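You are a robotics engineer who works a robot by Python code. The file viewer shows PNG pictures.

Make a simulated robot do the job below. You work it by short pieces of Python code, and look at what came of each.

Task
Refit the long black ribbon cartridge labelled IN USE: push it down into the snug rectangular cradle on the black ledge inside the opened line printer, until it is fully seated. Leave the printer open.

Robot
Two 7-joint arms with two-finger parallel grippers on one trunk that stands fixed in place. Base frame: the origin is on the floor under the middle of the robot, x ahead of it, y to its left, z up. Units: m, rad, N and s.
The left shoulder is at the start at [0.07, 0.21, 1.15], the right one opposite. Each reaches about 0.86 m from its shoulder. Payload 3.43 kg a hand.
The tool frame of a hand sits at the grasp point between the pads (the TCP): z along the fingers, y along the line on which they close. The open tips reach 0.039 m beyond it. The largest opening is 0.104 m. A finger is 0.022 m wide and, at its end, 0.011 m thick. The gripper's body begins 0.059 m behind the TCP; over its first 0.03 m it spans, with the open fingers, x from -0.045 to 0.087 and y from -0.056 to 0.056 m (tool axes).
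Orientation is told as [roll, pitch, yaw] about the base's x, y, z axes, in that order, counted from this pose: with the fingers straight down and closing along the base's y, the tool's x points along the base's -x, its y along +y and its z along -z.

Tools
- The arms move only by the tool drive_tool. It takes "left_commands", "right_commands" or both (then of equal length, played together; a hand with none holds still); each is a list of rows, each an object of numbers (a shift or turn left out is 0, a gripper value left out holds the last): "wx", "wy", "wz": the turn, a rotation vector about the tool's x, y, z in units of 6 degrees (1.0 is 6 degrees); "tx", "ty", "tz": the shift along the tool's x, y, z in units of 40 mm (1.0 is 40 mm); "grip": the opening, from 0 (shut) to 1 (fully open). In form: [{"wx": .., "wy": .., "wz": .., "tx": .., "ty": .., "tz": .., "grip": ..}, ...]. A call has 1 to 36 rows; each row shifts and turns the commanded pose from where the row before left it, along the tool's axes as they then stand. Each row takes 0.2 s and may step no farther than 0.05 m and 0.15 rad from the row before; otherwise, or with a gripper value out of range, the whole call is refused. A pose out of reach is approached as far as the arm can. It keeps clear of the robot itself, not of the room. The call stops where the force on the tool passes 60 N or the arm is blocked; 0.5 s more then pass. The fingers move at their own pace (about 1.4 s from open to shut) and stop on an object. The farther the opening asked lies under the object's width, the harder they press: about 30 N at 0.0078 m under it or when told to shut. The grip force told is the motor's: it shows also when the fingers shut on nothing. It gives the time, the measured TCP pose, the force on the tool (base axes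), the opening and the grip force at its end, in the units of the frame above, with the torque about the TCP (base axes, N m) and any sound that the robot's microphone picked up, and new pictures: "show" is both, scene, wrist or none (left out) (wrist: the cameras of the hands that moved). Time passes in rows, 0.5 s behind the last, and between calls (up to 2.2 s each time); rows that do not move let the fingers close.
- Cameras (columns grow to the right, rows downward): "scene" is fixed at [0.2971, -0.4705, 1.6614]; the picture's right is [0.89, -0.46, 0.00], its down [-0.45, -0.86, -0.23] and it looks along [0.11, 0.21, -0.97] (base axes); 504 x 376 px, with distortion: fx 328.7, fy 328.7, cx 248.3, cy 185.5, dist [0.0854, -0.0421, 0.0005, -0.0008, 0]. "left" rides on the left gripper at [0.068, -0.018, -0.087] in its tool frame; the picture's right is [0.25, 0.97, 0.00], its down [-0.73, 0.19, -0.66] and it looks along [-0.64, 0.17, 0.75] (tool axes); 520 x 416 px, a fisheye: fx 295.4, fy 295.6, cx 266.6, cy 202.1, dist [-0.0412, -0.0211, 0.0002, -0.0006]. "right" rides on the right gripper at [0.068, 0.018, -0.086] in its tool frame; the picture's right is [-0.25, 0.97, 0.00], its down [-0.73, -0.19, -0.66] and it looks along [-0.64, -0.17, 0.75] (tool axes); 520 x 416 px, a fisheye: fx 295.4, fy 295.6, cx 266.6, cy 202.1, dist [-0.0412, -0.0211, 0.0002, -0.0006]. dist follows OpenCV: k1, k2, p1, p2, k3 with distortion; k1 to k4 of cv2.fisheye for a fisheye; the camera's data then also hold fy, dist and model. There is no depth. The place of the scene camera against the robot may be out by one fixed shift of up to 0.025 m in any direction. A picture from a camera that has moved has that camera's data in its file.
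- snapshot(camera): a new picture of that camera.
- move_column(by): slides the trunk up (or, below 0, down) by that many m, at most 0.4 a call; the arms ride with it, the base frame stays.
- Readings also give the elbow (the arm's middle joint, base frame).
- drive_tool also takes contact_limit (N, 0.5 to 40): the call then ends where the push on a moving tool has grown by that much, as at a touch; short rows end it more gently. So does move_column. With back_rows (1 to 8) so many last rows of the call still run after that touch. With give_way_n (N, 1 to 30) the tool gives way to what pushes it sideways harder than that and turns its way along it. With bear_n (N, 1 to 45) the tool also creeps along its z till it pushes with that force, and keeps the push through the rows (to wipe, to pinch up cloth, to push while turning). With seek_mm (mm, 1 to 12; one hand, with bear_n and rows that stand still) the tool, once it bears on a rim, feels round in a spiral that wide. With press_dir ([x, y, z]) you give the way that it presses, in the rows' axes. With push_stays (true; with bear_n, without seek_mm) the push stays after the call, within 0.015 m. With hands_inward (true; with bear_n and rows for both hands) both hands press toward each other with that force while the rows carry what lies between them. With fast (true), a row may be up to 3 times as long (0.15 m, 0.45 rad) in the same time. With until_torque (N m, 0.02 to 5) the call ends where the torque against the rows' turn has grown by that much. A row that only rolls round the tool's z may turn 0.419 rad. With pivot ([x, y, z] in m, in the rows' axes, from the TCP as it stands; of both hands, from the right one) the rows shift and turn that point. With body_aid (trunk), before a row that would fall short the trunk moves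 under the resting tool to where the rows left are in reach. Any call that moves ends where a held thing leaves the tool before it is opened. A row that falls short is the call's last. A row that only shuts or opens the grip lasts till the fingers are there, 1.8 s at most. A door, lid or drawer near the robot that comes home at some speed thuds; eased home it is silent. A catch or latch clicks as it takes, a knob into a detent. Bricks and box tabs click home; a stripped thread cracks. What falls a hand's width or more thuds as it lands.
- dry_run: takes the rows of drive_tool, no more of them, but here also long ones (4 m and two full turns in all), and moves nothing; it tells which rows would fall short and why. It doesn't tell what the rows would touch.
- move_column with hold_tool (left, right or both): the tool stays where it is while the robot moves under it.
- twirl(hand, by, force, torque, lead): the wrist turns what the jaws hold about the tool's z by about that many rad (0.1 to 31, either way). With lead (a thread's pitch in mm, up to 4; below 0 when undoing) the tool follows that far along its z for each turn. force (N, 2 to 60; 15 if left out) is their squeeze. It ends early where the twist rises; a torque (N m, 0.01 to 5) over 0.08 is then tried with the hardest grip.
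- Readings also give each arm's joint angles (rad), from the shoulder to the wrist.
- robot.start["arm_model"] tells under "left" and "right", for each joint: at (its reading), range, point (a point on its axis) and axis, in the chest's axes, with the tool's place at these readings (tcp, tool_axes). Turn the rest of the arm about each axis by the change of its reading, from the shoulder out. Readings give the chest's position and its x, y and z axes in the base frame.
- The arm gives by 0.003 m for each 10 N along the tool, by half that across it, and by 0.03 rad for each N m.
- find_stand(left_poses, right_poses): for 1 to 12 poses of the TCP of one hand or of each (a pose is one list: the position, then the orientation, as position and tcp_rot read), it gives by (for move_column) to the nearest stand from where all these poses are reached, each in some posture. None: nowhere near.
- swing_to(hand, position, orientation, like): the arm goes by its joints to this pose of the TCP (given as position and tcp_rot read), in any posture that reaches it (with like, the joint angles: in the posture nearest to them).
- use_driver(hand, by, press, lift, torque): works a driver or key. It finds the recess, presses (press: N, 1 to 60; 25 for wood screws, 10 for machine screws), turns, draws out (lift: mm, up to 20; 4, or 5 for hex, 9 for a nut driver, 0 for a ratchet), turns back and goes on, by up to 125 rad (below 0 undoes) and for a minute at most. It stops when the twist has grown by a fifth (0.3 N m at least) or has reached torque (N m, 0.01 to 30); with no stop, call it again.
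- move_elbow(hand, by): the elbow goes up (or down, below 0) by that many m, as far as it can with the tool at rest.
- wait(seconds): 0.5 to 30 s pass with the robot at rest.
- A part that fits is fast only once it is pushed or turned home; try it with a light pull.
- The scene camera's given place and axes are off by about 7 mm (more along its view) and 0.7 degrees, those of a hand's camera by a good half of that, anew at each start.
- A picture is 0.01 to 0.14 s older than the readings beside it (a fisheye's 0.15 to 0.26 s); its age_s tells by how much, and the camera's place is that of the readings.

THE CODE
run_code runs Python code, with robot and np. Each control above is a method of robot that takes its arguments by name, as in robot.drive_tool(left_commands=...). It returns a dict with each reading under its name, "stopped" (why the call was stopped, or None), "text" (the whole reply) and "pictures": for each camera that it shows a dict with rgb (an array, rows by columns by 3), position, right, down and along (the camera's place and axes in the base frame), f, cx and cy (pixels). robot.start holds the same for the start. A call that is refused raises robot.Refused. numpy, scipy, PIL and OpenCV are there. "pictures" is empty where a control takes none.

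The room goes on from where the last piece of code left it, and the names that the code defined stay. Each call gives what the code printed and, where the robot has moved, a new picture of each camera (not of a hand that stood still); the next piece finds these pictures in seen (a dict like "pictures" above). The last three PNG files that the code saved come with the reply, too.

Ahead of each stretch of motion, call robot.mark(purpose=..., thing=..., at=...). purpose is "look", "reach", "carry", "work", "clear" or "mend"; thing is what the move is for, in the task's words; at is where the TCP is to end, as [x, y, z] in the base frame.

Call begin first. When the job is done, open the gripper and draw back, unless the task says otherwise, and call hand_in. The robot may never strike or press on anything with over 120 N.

Request:
begin()

```text
The code runs in /workdir/runs/start0.
time: 0.0
left_position: [0.3104, -0.016, 1.0317]
left_tcp_rot: [0.003, 0.001, 0.0]
left_contact_force: [0.8, 0.0, 0.0]
left_torque: [0.0, -0.01, 0.02]
left_grip_width: 0.1038
left_finger_force: 0.0
left_joint angles: [2.059, 0.08, -1.422, 2.26, -1.379, 0.485, -2.449]
left_elbow: [0.3836, 0.2069, 1.3195]
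right_position: [0.2907, -0.4225, 0.9562]
right_tcp_rot: [0.0, 0.002, -0.002]
right_contact_force: [0.6, 0.1, 0.4]
right_torque: [0.04, -0.01, 0.01]
right_grip_width: 0.104
right_finger_force: 0.1
right_joint angles: [0.003, 2.039, -0.086, 2.391, -1.168, 0.255, 2.424]
right_elbow: [0.0995, -0.5255, 1.3079]
trunk travel left (down, up): [-0.645, 0.295]
chest position: [0.003, -0.0029, 1.1503]
chest axes: [[1.0, -0.0002, -0.0026], [0.0002, 1.0, 0.002], [0.0026, -0.002, 1.0]]
at 0 s; pictures: scene, right, left
```

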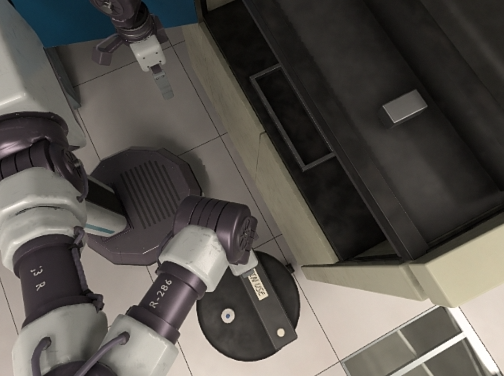

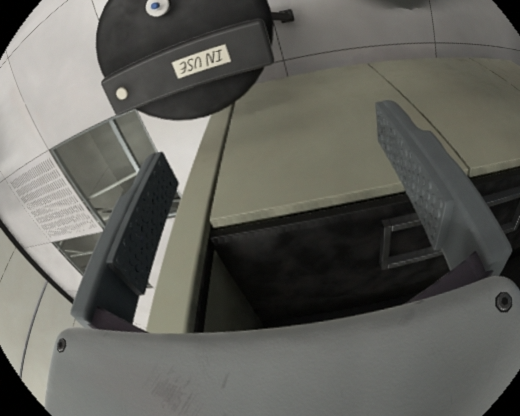

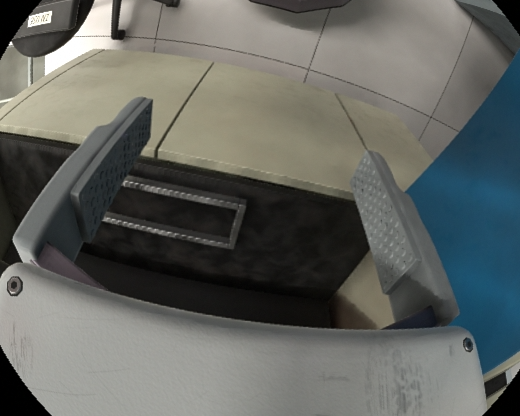

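```python
from PIL import Image
import cv2
print(robot.start.keys())
P=robot.start['pictures']
for k,v in P.items():
    print(k,{a:(b if a!='rgb' else b.shape) for a,b in v.items()})
    Image.fromarray(v['rgb']).resize((v['rgb'].shape[1]*3,v['rgb'].shape[0]*3),Image.LANCZOS).save(f's0_{k}.png')
print(robot.start['arm_model'])
```

```text
dict_keys(['stopped', 'text', 'time', 'left_position', 'left_tcp_rot', 'left_contact_force', 'left_torque', 'left_grip_width', 'left_finger_force', 'left_joint angles', 'left_elbow', 'right_position', 'right_tcp_rot', 'right_contact_force', 'right_torque', 'right_grip_width', 'right_finger_force', 'right_joint angles', 'right_elbow', 'trunk travel left (down, up)', 'chest position', 'chest axes', 'pictures', 'arm_model'])
scene {'position': array([ 0.2971, -0.4705,  1.6614]), 'right': array([ 0.886 , -0.4636,  0.    ]), 'down': array([-0.4508, -0.8614, -0.2339]), 'along': array([ 0.1085,  0.2073, -0.9723]), 'f': 328.7, 'cx': 248.3, 'cy': 185.5, 'fy': 328.7, 'dist': array([ 0.0854, -0.0421,  0.0005, -0.0008,  0.    ]), 'model': 'radial', 'age_s': 0.13, 'rgb': (376, 504, 3)}
right {'position': array([ 0.2233, -0.4027,  1.0429]), 'right': array([2.527e-01, 9.676e-01, 7.000e-04]), 'down': array([ 0.7312, -0.1914,  0.6549]), 'along': array([ 0.6337, -0.165 , -0.7558]), 'f': 295.4, 'cx': 266.6, 'cy': 202.1, 'fy': 295.6, 'dist': array([-0.0412, -0.0211,  0.0002, -0.0006]), 'model': 'fisheye', 'age_s': 0.229, 'rgb': (416, 520, 3)}
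left {'position': array([ 0.2408, -0.0324,  1.1179]), 'right': array([-0.2529,  0.9675,  0.0035]), 'down': array([0.7302, 0.1885, 0.6567]), 'along': array([ 0.6347,  0.1686, -0.7542]), 'f': 295.4, 'cx': 266.6, 'cy': 202.1, 'fy': 295.6, 'dist': array([-0.0412, -0.0211,  0.0002, -0.0006]), 'model': 'fisheye', 'age_s': 0.246, 'rgb': (416, 520, 3)}
{'left': {'at': [2.06019, 0.08011, -1.42244, 2.2595, -1.37951, 0.48555, -2.44852], 'range': [[-1.15192, 2.96706], [-0.40143, 2.56563], [-2.56563, 2.56563], [0.03491, 2.51327], [-1.46608, 1.46608], [-2.00713, 2.00713], [-3.00197, 3.00197]], 'point': [[0.067, 0.1411, 0.0001], [0.067, 0.2118, 0.0], [0.1606, 0.2204, 0.0501], [0.379, 0.2107, 0.1723], [0.2749, 0.0123, 0.149], [0.3024, -0.0104, 0.0822], [0.3026, -0.0106, 0.0272]], 'axis': [[0.0, -1.0, 0.002], [-0.4724, 0.0018, 0.8814], [-0.8786, -0.0809, -0.4707], [0.4776, -0.1491, -0.8658], [-0.6783, 0.5638, -0.4712], [0.639, 0.7692, 0.0004], [-0.0041, 0.0029, 1.0]], 'slides': [False, False, False, False, False, False, False], 'tcp': [0.3032, -0.011, -0.1172], 'tool_axes': [[-1.0, 0.0002, -0.0041], [0.0002, 1.0, -0.0029], [0.0041, -0.0029, -1.0]]}, 'right': {'at': [0.00384, 2.03837, -0.0857, 2.39162, -1.16797, 0.25464, 2.42374], 'range': [[-1.15192, 2.96706], [-0.40143, 2.56563], [-2.56563, 2.56563], [0.03491, 2.51327], [-1.46608, 1.46608], [-2.00713, 2.00713], [-3.00197, 3.00197]], 'point': [[0.067, -0.1365, 0.0007], [0.067, -0.2072, 0.0008], [0.0666, -0.3022, 0.049], [0.0961, -0.5251, 0.1594], [0.2702, -0.4047, 0.0827], [0.2849, -0.4175, 0.0095], [0.2851, -0.4177, -0.0455]], 'axis': [[0.0, -1.0, 0.002], [-1.0, 0.0, -0.0065], [-0.0029, -0.8918, 0.4525], [0.0799, 0.4508, 0.889], [0.7274, -0.6362, 0.2572], [0.6583, 0.7527, 0.0001], [0.0042, -0.0036, -1.0]], 'slides': [False, False, False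, False, False, False, False], 'tcp': [0.2858, -0.4182, -0.19], 'tool_axes': [[-1.0, 0.0007, -0.0042], [0.0007, 1.0, -0.0036], [0.0042, -0.0036, -1.0]]}}
at 0 s; pictures: s0_scene.png, s0_right.png, s0_left.png
```

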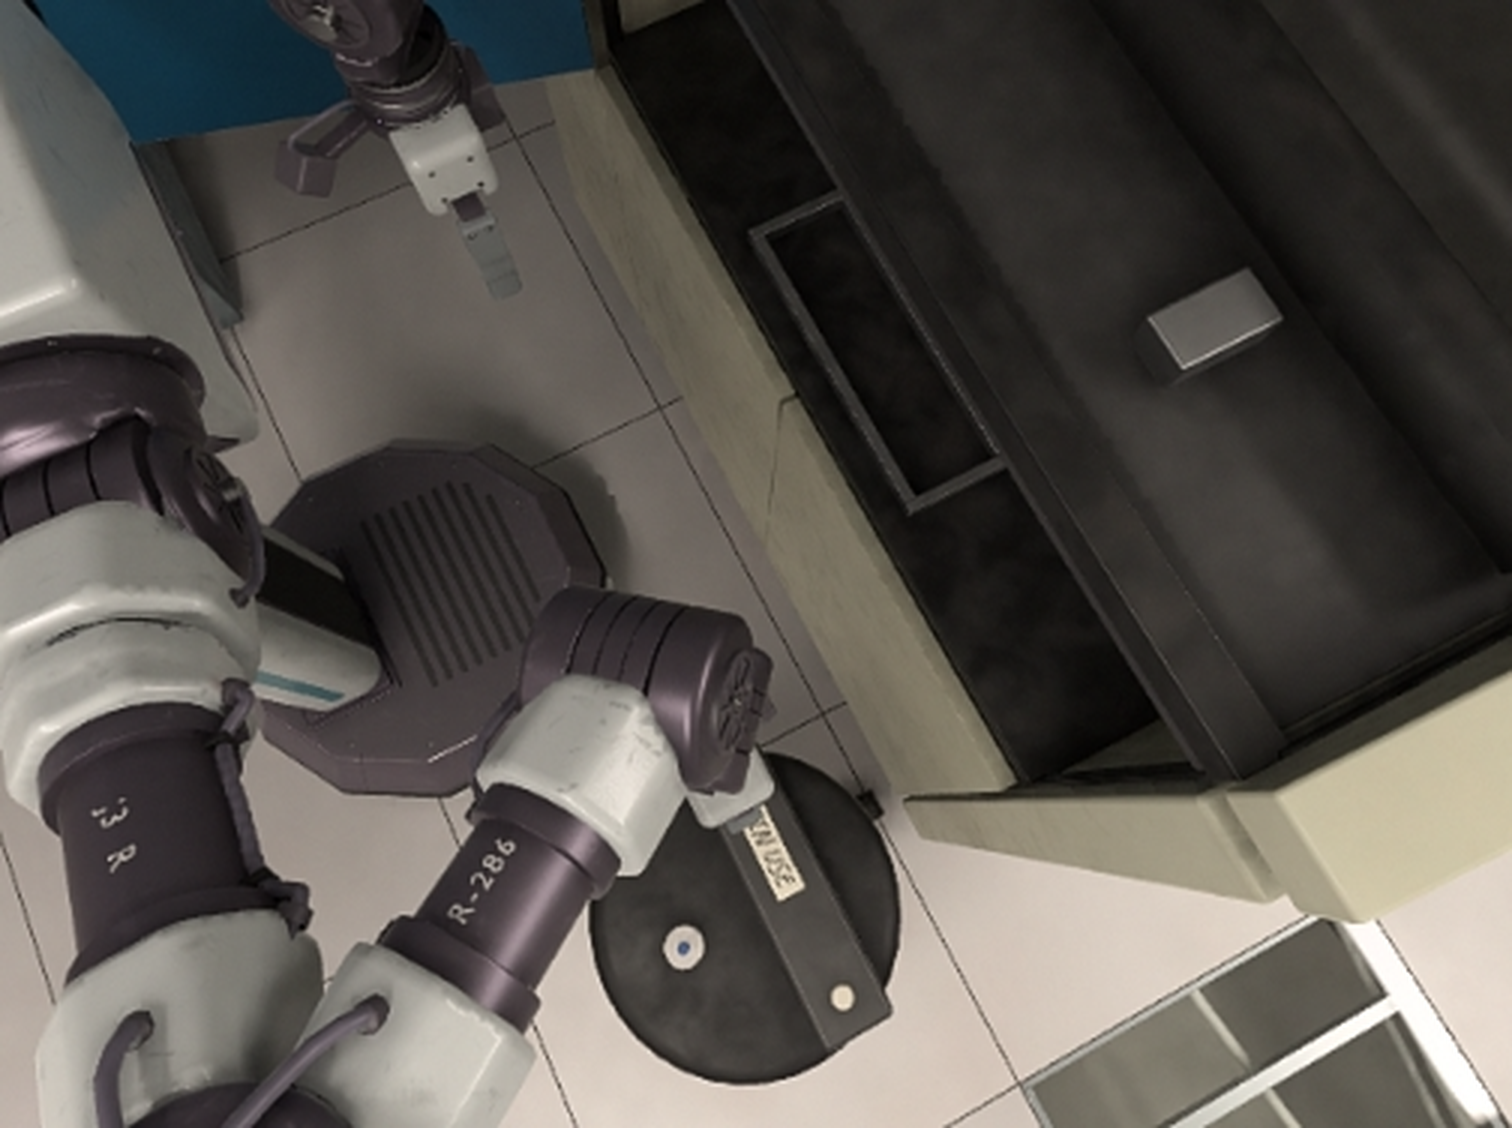

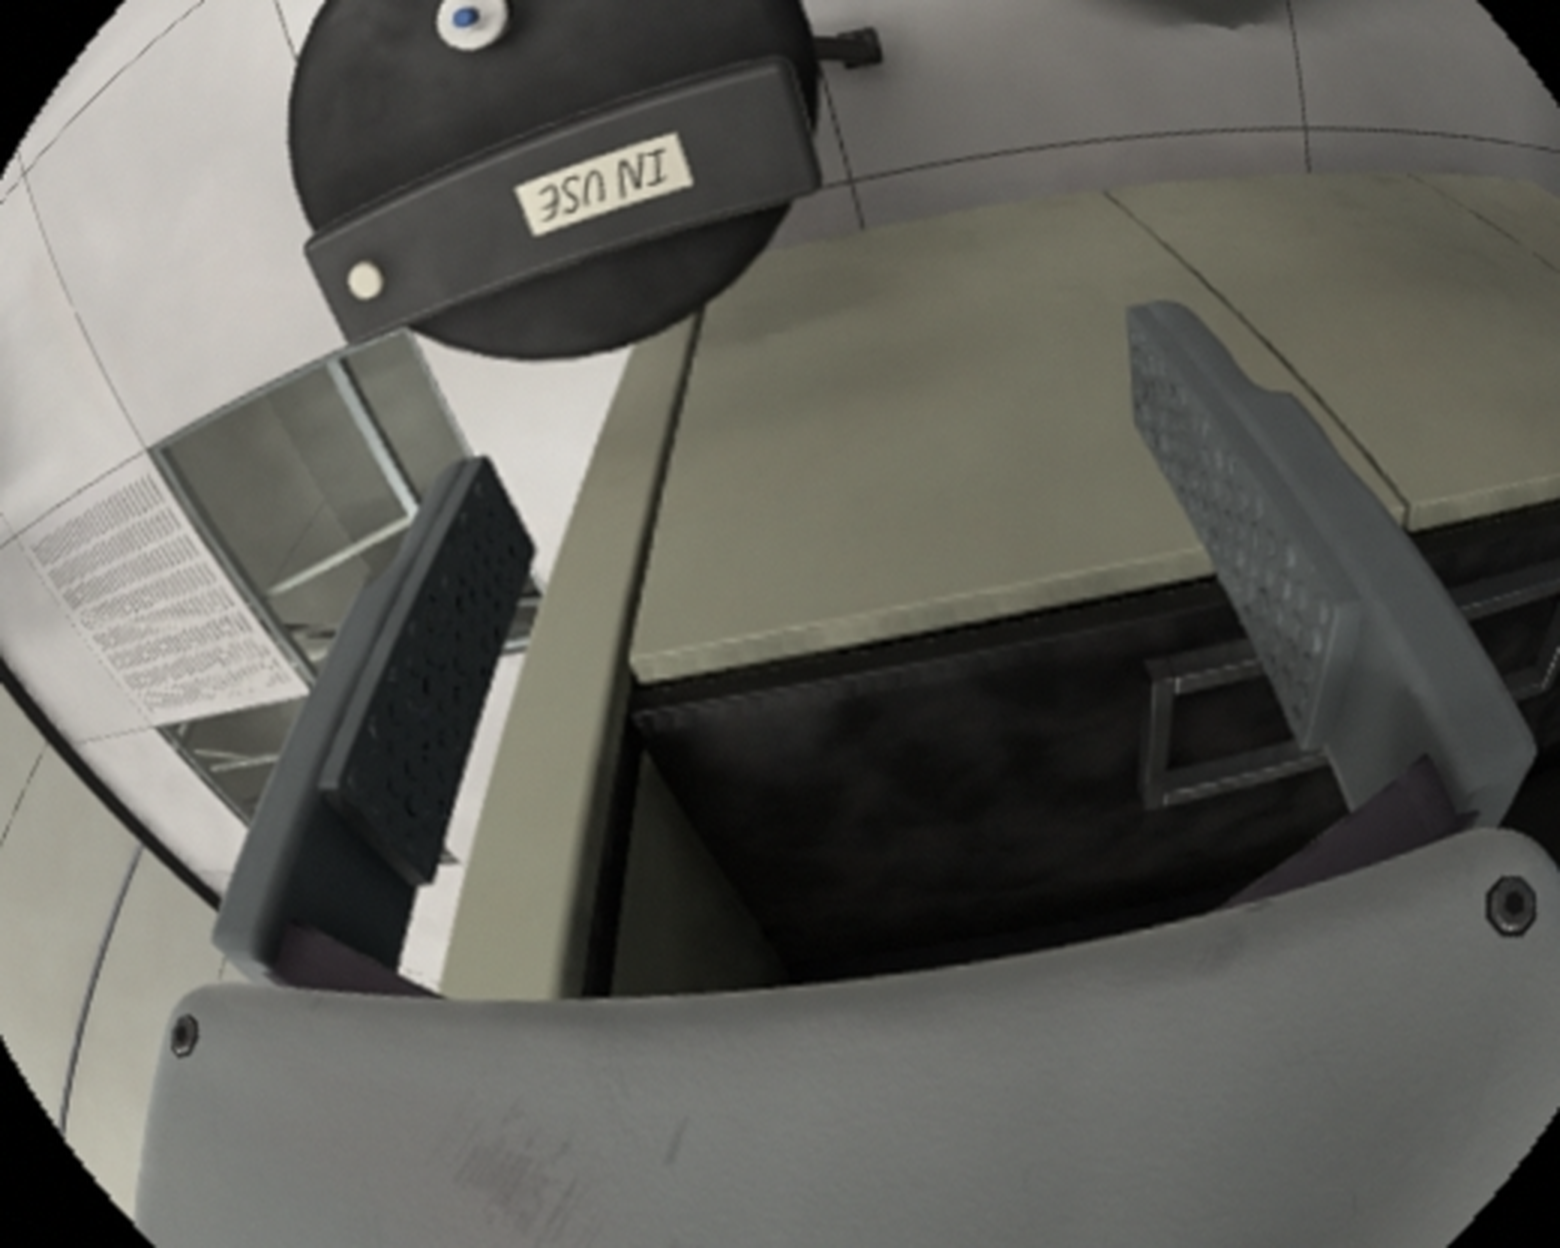

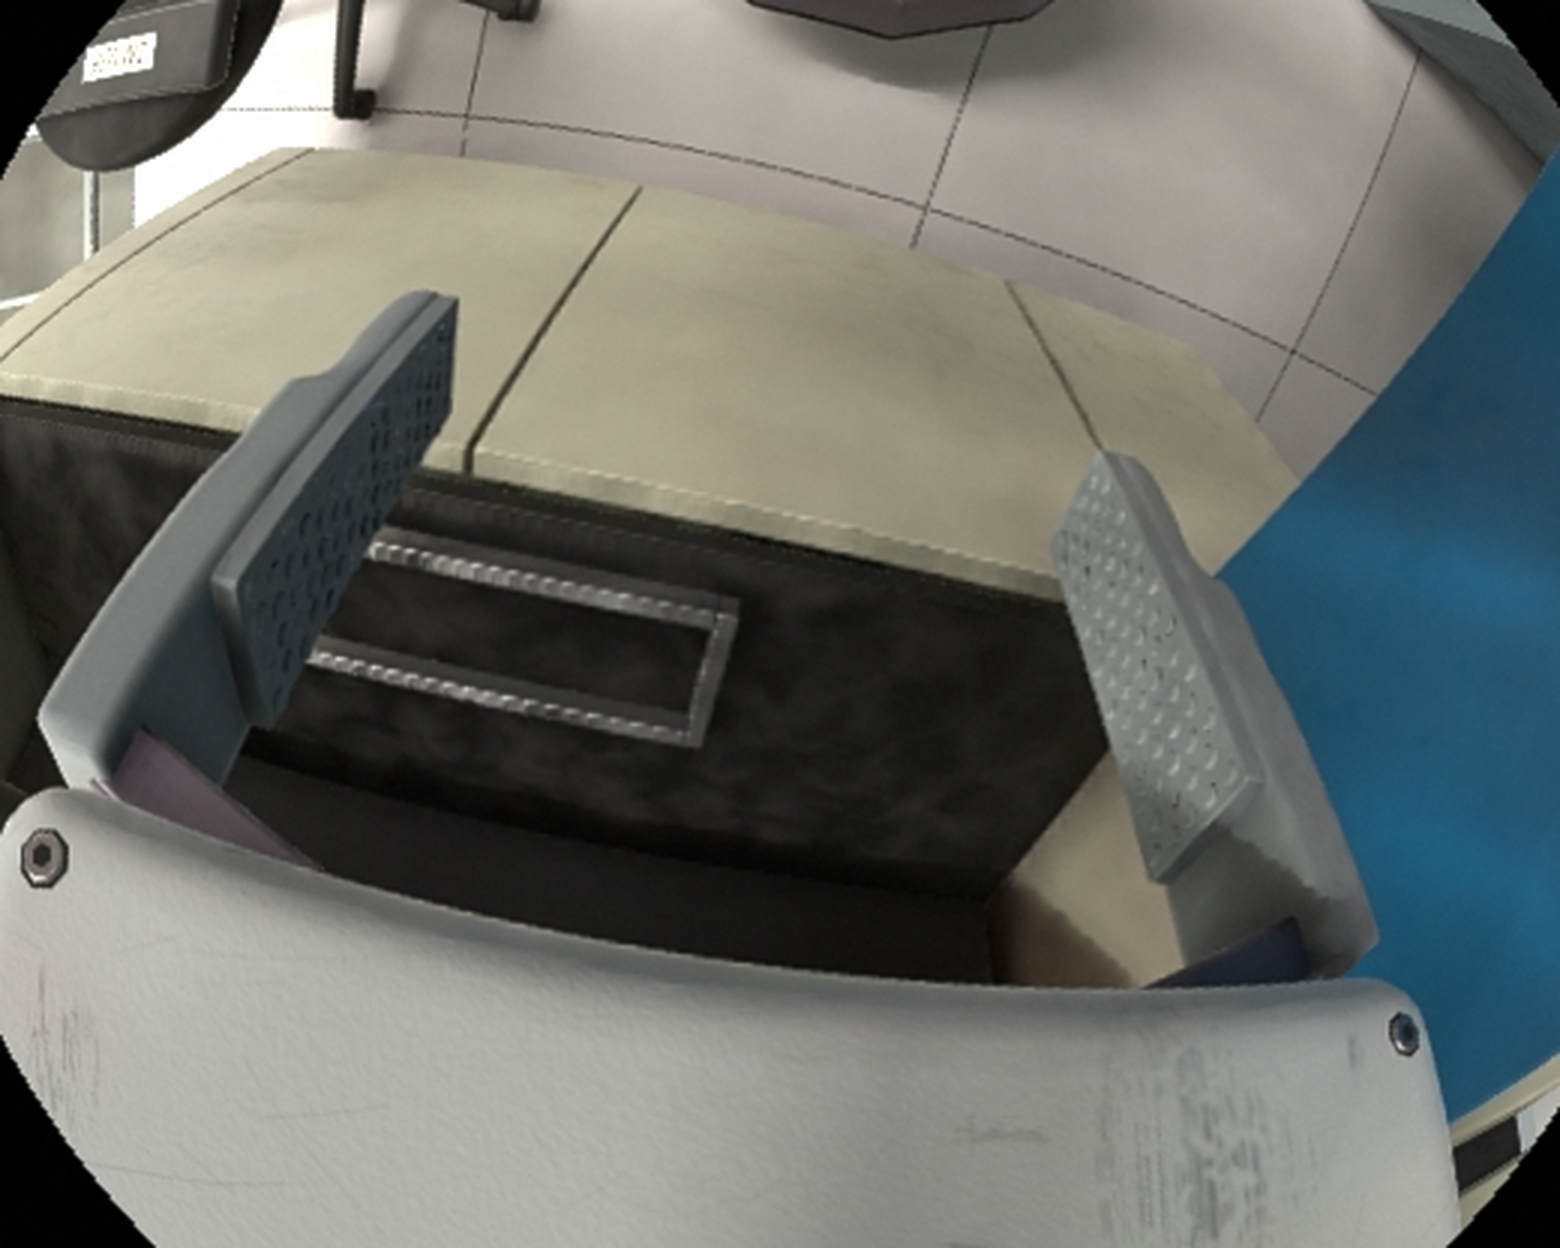

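```python
from scipy.spatial.transform import Rotation as Rot
from scipy.optimize import least_squares
def Kof(c): return np.array([[c['f'],0,c['cx']],[0,c.get('fy',c['f']),c['cy']],[0,0,1.]])
def Rof(c):
    R=np.stack([c['right'],c['down'],c['along']],1).astype(float)
    u,s,vt=np.linalg.svd(R); return u@vt
def ray(c,uv):
    p=np.array([[uv]],float)
    if c['model']=='fisheye': n=cv2.fisheye.undistortPoints(p,Kof(c),np.array(c['dist'],float))[0,0]
    else: n=cv2.undistortPoints(p,Kof(c),np.array(c['dist'],float))[0,0]
    d=Rof(c)@np.array([n[0],n[1],1]); return d/np.linalg.norm(d)
def proj(c,X):
    X=np.atleast_2d(np.array(X,float)); Y=(X-c['position'])@Rof(c)
    if c['model']=='fisheye':
        r=np.hypot(Y[:,0],Y[:,1]); th=np.arctan2(r,Y[:,2]); k=c['dist']
        td=th*(1+k[0]*th**2+k[1]*th**4+k[2]*th**6+k[3]*th**8)
        s=td/np.maximum(r,1e-12)
        return np.stack([c['f']*Y[:,0]*s+c['cx'],c['fy']*Y[:,1]*s+c['cy']],1)
    return cv2.projectPoints(Y.reshape(-1,1,3),np.zeros(3),np.zeros(3),Kof(c),np.array(c['dist'],float))[0][:,0]
def onz(c,uv,z):
    d=ray(c,uv); return c['position']+d*(z-c['position'][2])/d[2]
def tri(obs):
    A=np.zeros((3,3));b=np.zeros(3)
    for c,uv in obs:
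        d=ray(c,uv);M=np.eye(3)-np.outer(d,d);A+=M;b+=M@c['position']
    X=np.linalg.solve(A,b)
    return X,[np.round(proj(c,X)[0]-uv,1) for c,uv in obs]
def crop(c,box,name,s=8,gain=1.0,gamma=1.0,pts=None,grid=10):
    x0,y0,x1,y1=box
    im=c['rgb'][y0:y1,x0:x1].astype(np.float32)/255
    im=np.clip((im*gain)**gamma,0,1)*255
    im=cv2.resize(im,None,fx=s,fy=s,interpolation=cv2.INTER_CUBIC).clip(0,255).astype(np.uint8).copy()
    if grid:
        for x in range((x0+grid-1)//grid*grid,x1,grid):
            X=int((x-x0+.5)*s); cv2.line(im,(X,0),(X,8),(255,255,0),1); cv2.putText(im,str(x),(X-12,20),0,0.4,(255,255,0),1)
        for y in range((y0+grid-1)//grid*grid,y1,grid):
            Y=int((y-y0+.5)*s); cv2.line(im,(0,Y),(8,Y),(255,255,0),1); cv2.putText(im,str(y),(10,Y+4),0,0.4,(255,255,0),1)
    if pts is not None:
        for p in pts:
            cv2.circle(im,(int((p[0]-x0+.5)*s),int((p[1]-y0+.5)*s)),1,(255,0,0),-1)
    Image.fromarray(im).save(name)
np.set_printoptions(precision=4,suppress=True)
S0,R0,L0=P['scene'],P['right'],P['left']
def avg(cam,n=6):
    ims=[robot.snapshot(camera=cam)['pictures'][cam] for i in range(n)]
    c=dict(ims[0]); c['rgb']=np.mean([i['rgb'].astype(np.float32) for i in ims],0); return c
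Sa,Ra,La=avg('scene'),avg('right'),avg('left')
print(Ra['position'],R0['position'])
crop(Sa,(235,50,350,185),'a.png',s=9,gain=2,gamma=0.8)
crop(Ra,(365,180,520,290),'b.png',s=9,gain=2,gamma=0.8)
crop(La,(90,160,260,265),'c.png',s=8,gain=1.5,gamma=0.8)
```

```text
[ 0.2233 -0.4027  1.0429] [ 0.2233 -0.4027  1.0429]
at 0 s; pictures: a.png, b.png, c.png
```

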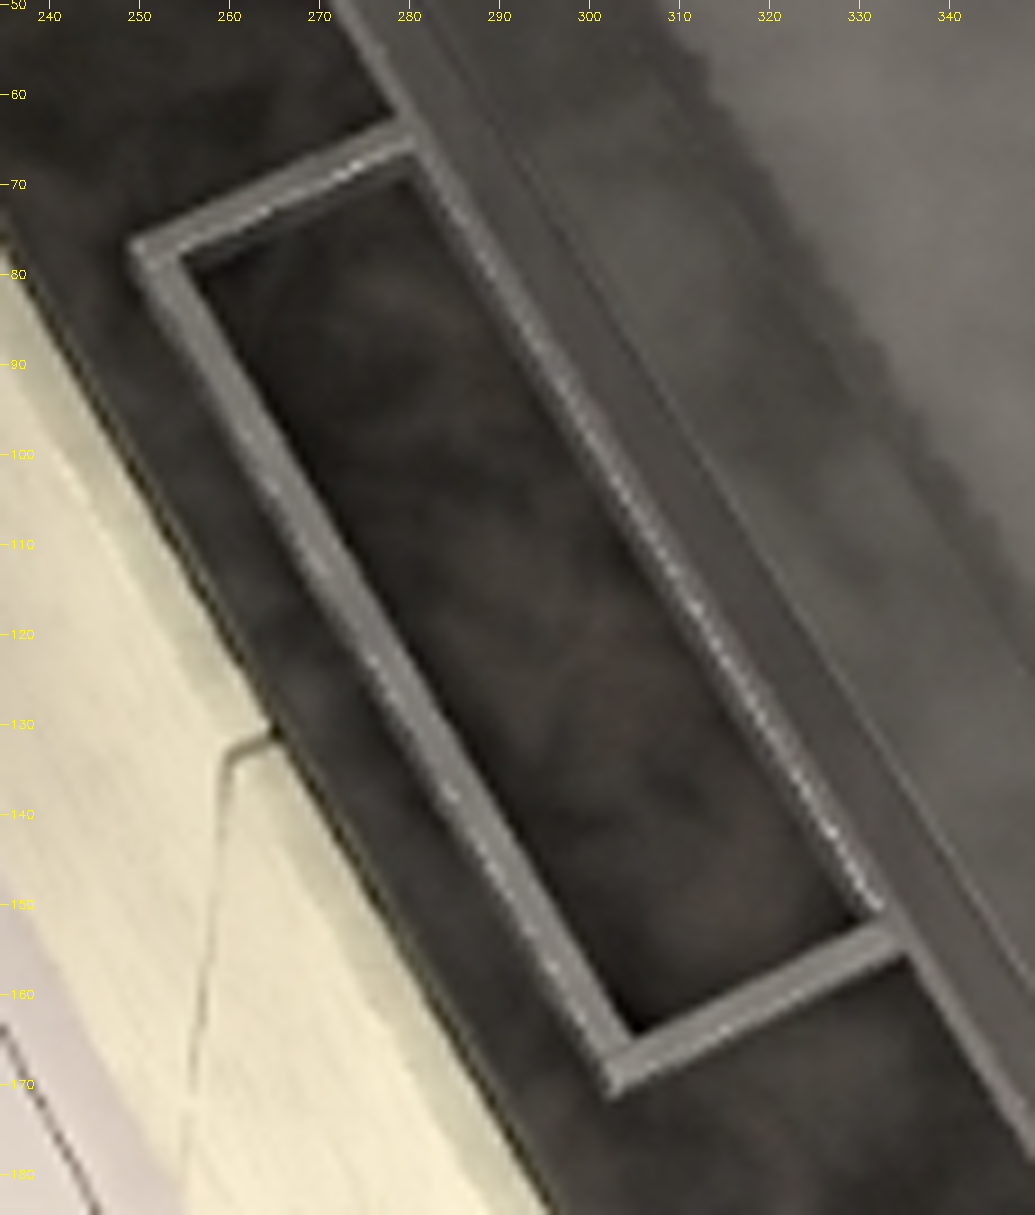

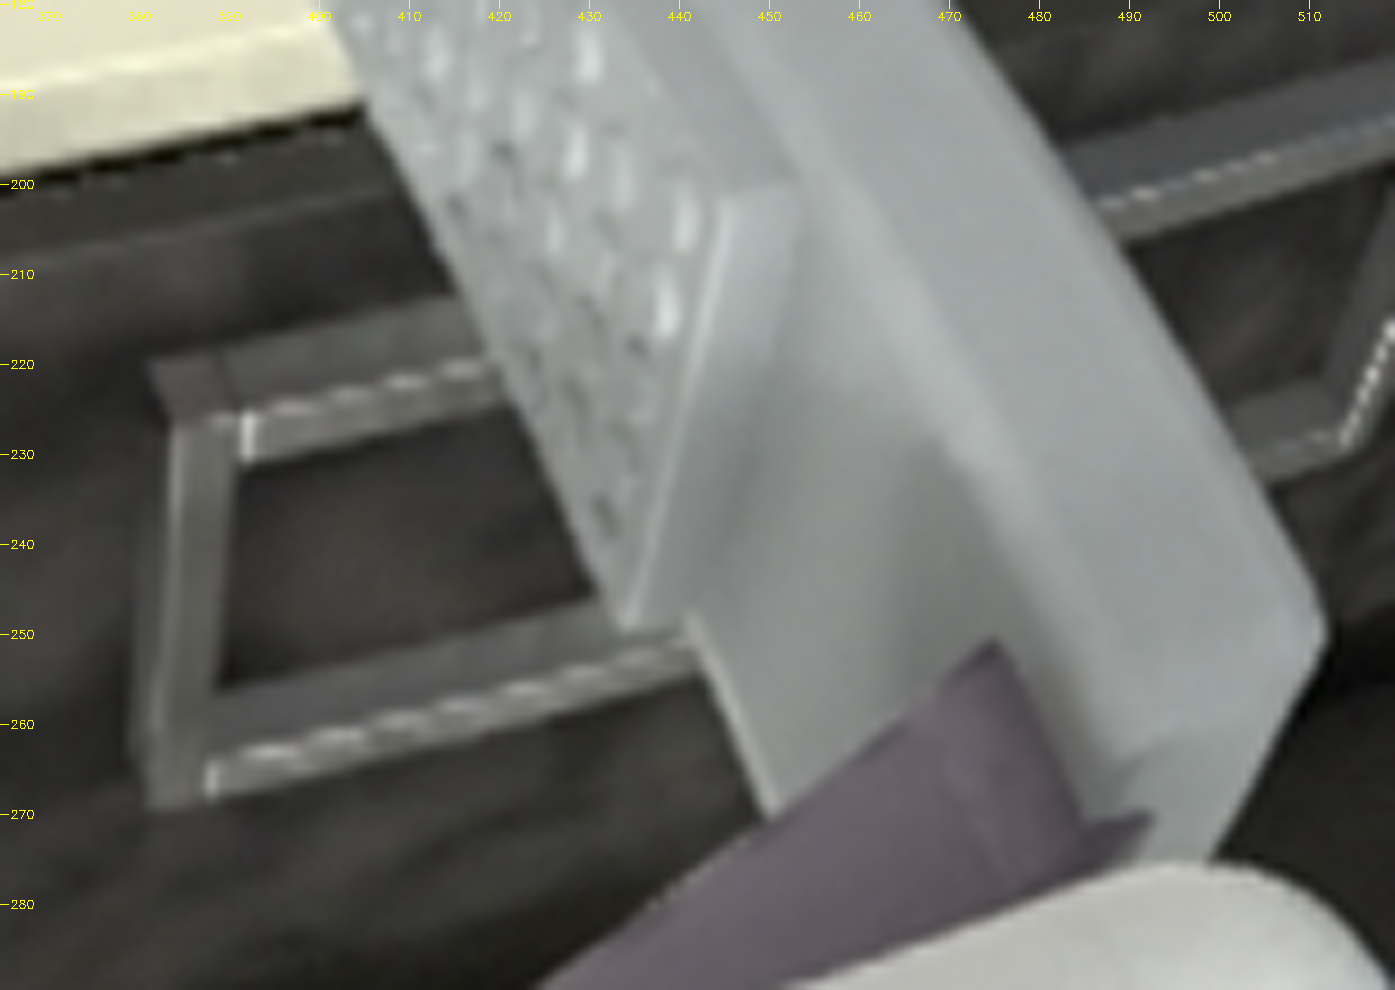

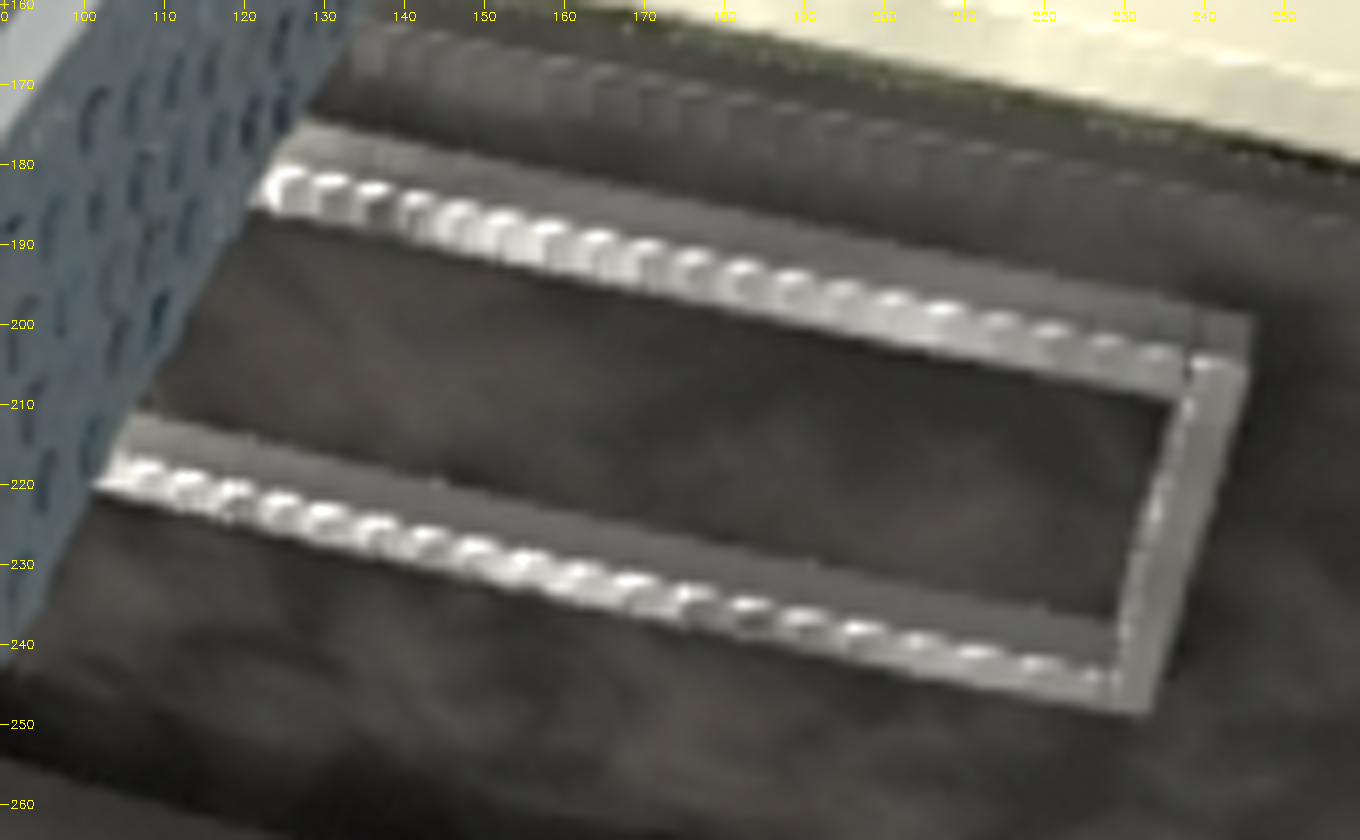

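```python
print('NL',tri([(Sa,(249,77)),(La,(245.5,204.5))]))
print('NR',tri([(Sa,(302.5,170.5)),(Ra,(383.7,226.5))]))
print('FL inner',tri([(La,(229,244)),(Ra,(513.8,227.5))]))
print('FR',tri([(Sa,(336,155)),(Ra,(381,269.5))]))
print('door gap',tri([(Ra,(1407/3-.33,500/3-.33)),(La,(470/3-.33,445/3-.33))]),tri([(Sa,(260,134)),(Ra,(1407/3-.33,500/3-.33)),(La,(470/3-.33,445/3-.33))]))
crop(Sa,(185,235,315,370),'a.png',s=9,gain=1.5,gamma=0.8)
crop(Ra,(90,0,300,130),'b.png',s=7,gain=1.3,gamma=0.8)
crop(La,(0,0,130,80),'c.png',s=10,gain=1,gamma=1)
```

```text
NL (array([0.5544, 0.0169, 0.7635]), [array([-0.1,  0.7]), array([0.7, 1.1])])
NR (array([ 0.5562, -0.3093,  0.7543]), [array([-0.1, -0.2]), array([-0.4,  0.1])])
FL inner (array([0.6547, 0.0059, 0.762 ]), [array([ 0.3, -0.8]), array([0. , 0.8])])
FR (array([ 0.662 , -0.3127,  0.76  ]), [array([-0.5, -0.7]), array([-1.4,  0.3])])
door gap (array([ 0.5017, -0.1452,  0.7246]), [array([0.1, 1.4]), array([ 0.5, -1.3])]) (array([ 0.5052, -0.1445,  0.7223]), [array([-0.8,  0.6]), array([-0.5,  2.3]), array([ 1.2, -0.2])])
at 0 s; pictures: a.png, b.png, c.png
```

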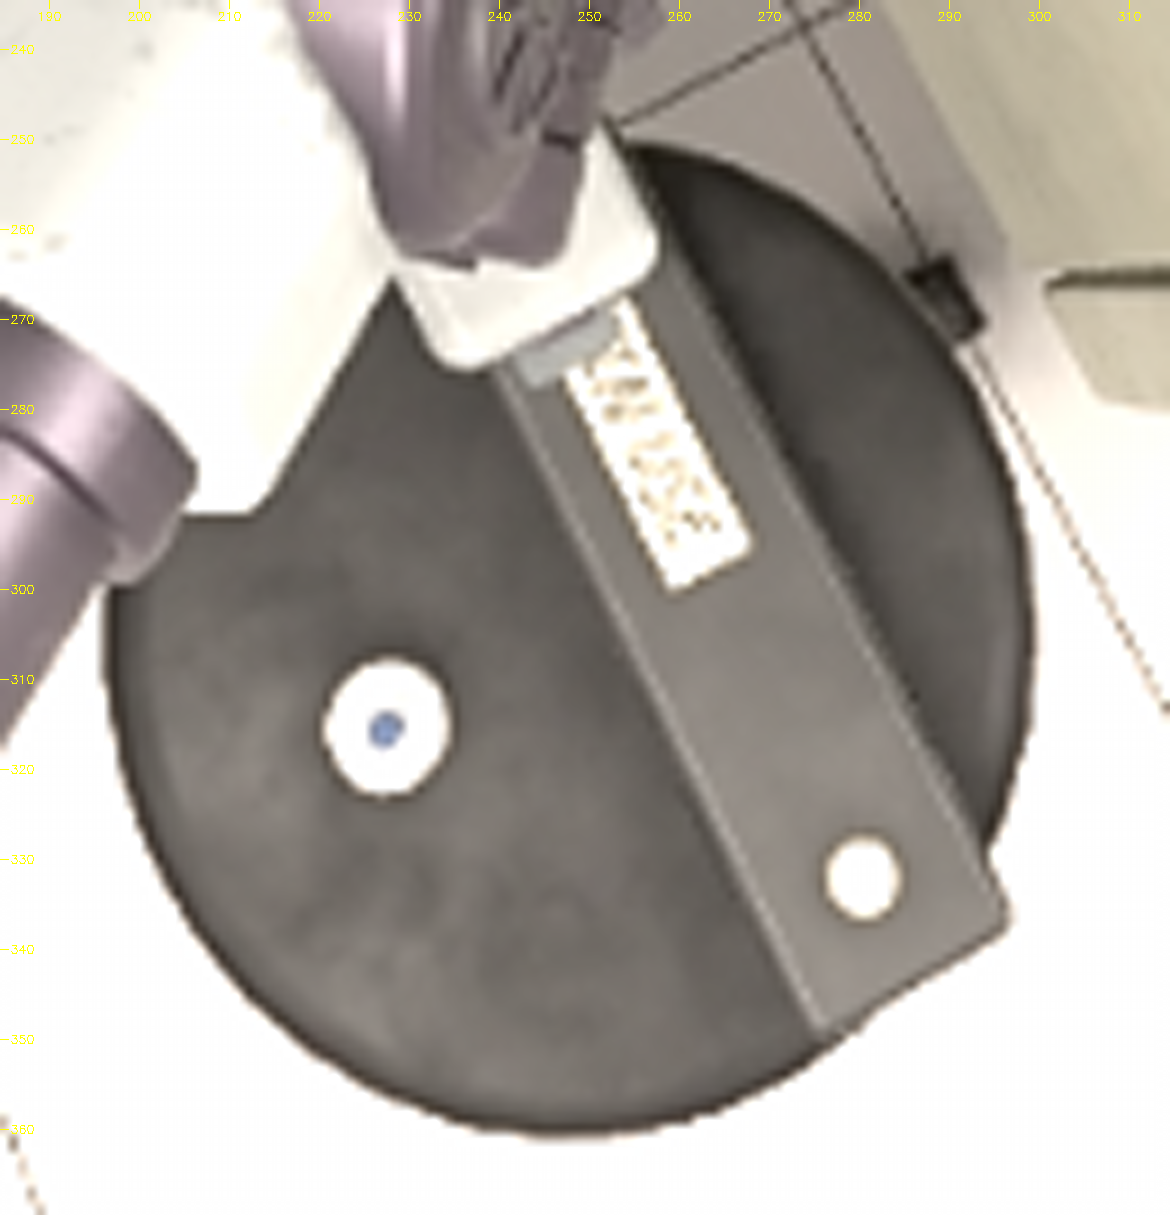

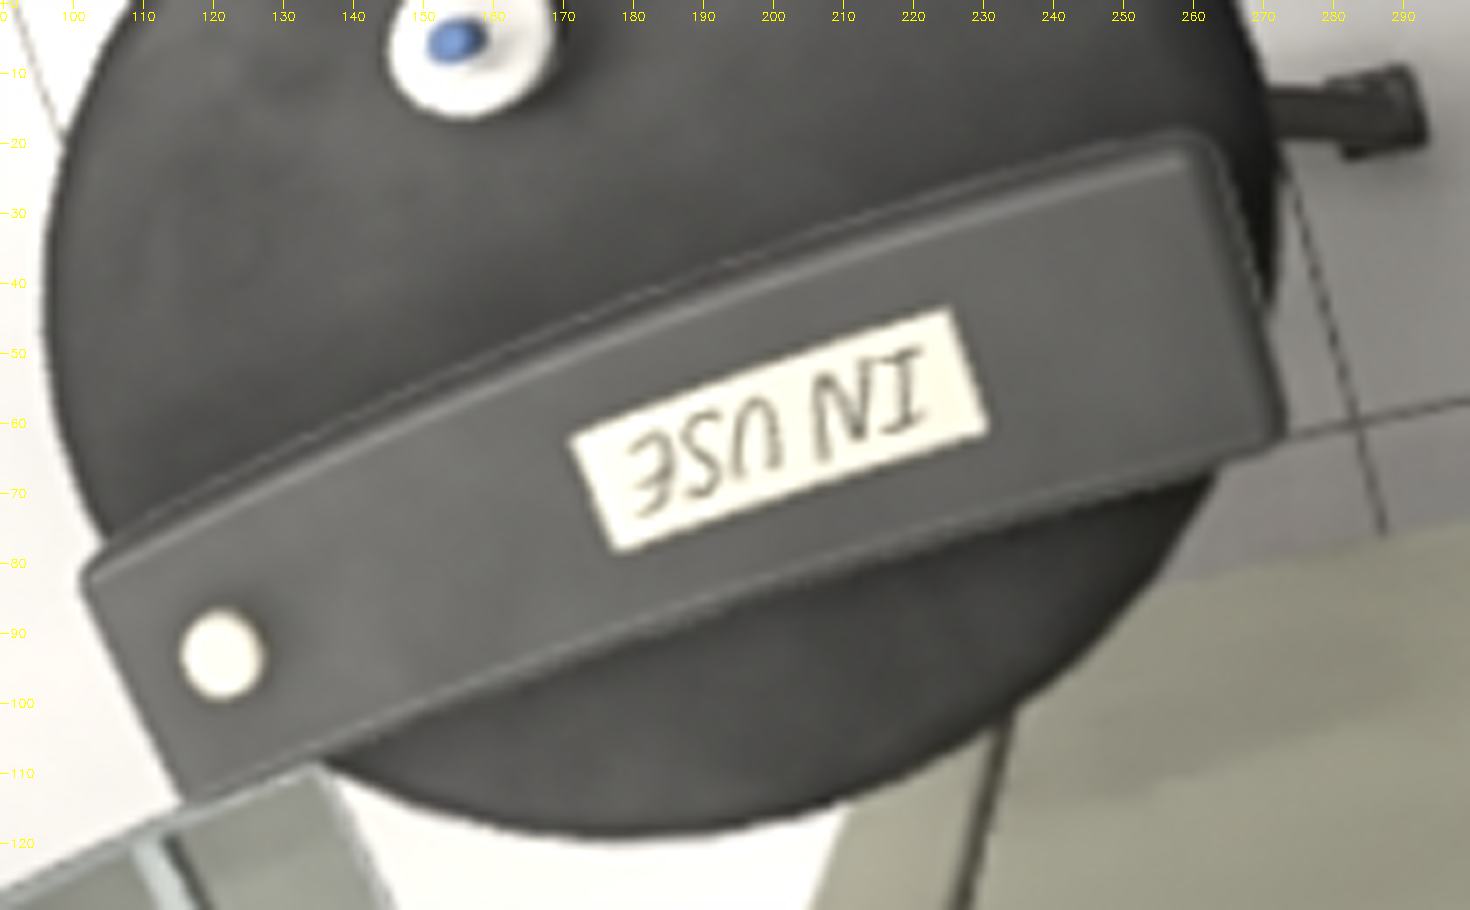

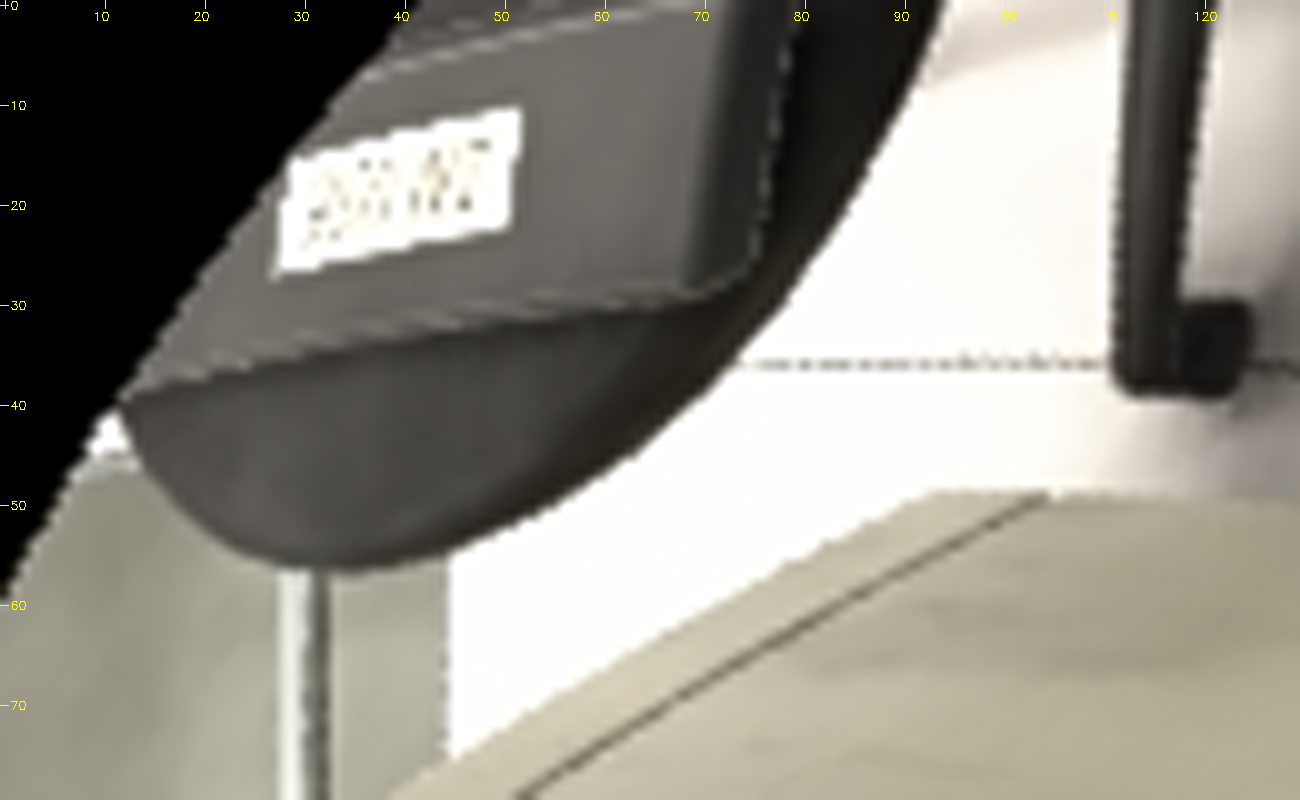

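```python
lab={'farleft':[(Sa,(254.2,267.3)),(Ra,(231,61.3)),(La,(50.4,22.2))],
 'nearleft':[(Ra,(225,43.3)),(La,(51.7,10))],
 'farright':[(Sa,(268.2,295.6)),(Ra,(177.4,78.7)),(La,(27,27.3))],
 'nearright':[(Sa,(259,300.6)),(Ra,(170.6,62)),(La,(28.3,15.3))]}
for k,v in lab.items(): print(k,tri(v)); 
for k,v in lab.items(): print(k,tri(v[-2:])); 
print('knob',tri([(Sa,(280.4,332)),(Ra,(121.2,93))]))
print('corner nr',tri([(Sa,(275.5,350)),(Ra,(101,82))]))
print('corner fr',tri([(Sa,(297.5,337.5)),(Ra,(116,115.5))]))
print('bottle',tri([(Sa,(227.3,315.5)),(Ra,(153.5,5.7))]))
for z in (0.58,0.6,0.62):
    print(z,[onz(Ra,p,z)[:2] for p in [(101,82),(116,115.5),(260.5,20.5),(271,64)]])
crop(Sa,(180,0,504,320),'a.png',s=4,gain=2,gamma=0.8,grid=20)
crop(Ra,(0,150,520,416),'b.png',s=3,gain=3,gamma=0.7,grid=20)
crop(La,(0,100,520,416),'c.png',s=3,gain=3,gamma=0.7,grid=20)
```

```text
farleft (array([ 0.311 , -0.4837,  0.5915]), [array([-0. , -0.6]), array([-1.3, -0.1]), array([0.1, 0. ])])
nearleft (array([ 0.2797, -0.481 ,  0.5969]), [array([0. , 0.1]), array([ 0. , -0.1])])
farright (array([ 0.3113, -0.5775,  0.5875]), [array([ 0.2, -0.8]), array([-1.5, -0.2]), array([ 0.2, -0.2])])
nearright (array([ 0.2788, -0.577 ,  0.5898]), [array([ 0.1, -0.7]), array([-1.6, -0.4]), array([0.2, 0.1])])
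farleft (array([ 0.3108, -0.4813,  0.5948]), [array([-0. , -0.2]), array([-0. ,  0.1])])
nearleft (array([ 0.2797, -0.481 ,  0.5969]), [array([0. , 0.1]), array([ 0. , -0.1])])
farright (array([ 0.3113, -0.5733,  0.5923]), [array([-0. , -0.1]), array([-0. ,  0.1])])
nearright (array([ 0.2788, -0.5725,  0.5952]), [array([-0.1, -0.5]), array([-0.1,  0.4])])
knob (array([ 0.2952, -0.6846,  0.5879]), [array([ 0.5, -0.6]), array([-0.8, -0.8])])
corner nr (array([ 0.2588, -0.7231,  0.5753]), [array([ 0.6, -0.6]), array([-0.8, -0.9])])
corner fr (array([ 0.3334, -0.7231,  0.5778]), [array([ 0.4, -0.7]), array([-0.8, -0.7])])
bottle (array([ 0.1734, -0.5719,  0.5808]), [array([ 0.5, -0.3]), array([-0.4, -0.8])])
0.58 [array([ 0.2607, -0.719 ]), array([ 0.3349, -0.7205]), array([ 0.2603, -0.4215]), array([ 0.3356, -0.4246])]
0.6 [array([ 0.2591, -0.7054]), array([ 0.3301, -0.7068]), array([ 0.2587, -0.4207]), array([ 0.3308, -0.4236])]
0.62 [array([ 0.2575, -0.6917]), array([ 0.3253, -0.6931]), array([ 0.2571, -0.4199]), array([ 0.3259, -0.4227])]
at 0 s; pictures: a.png, b.png, c.png
```

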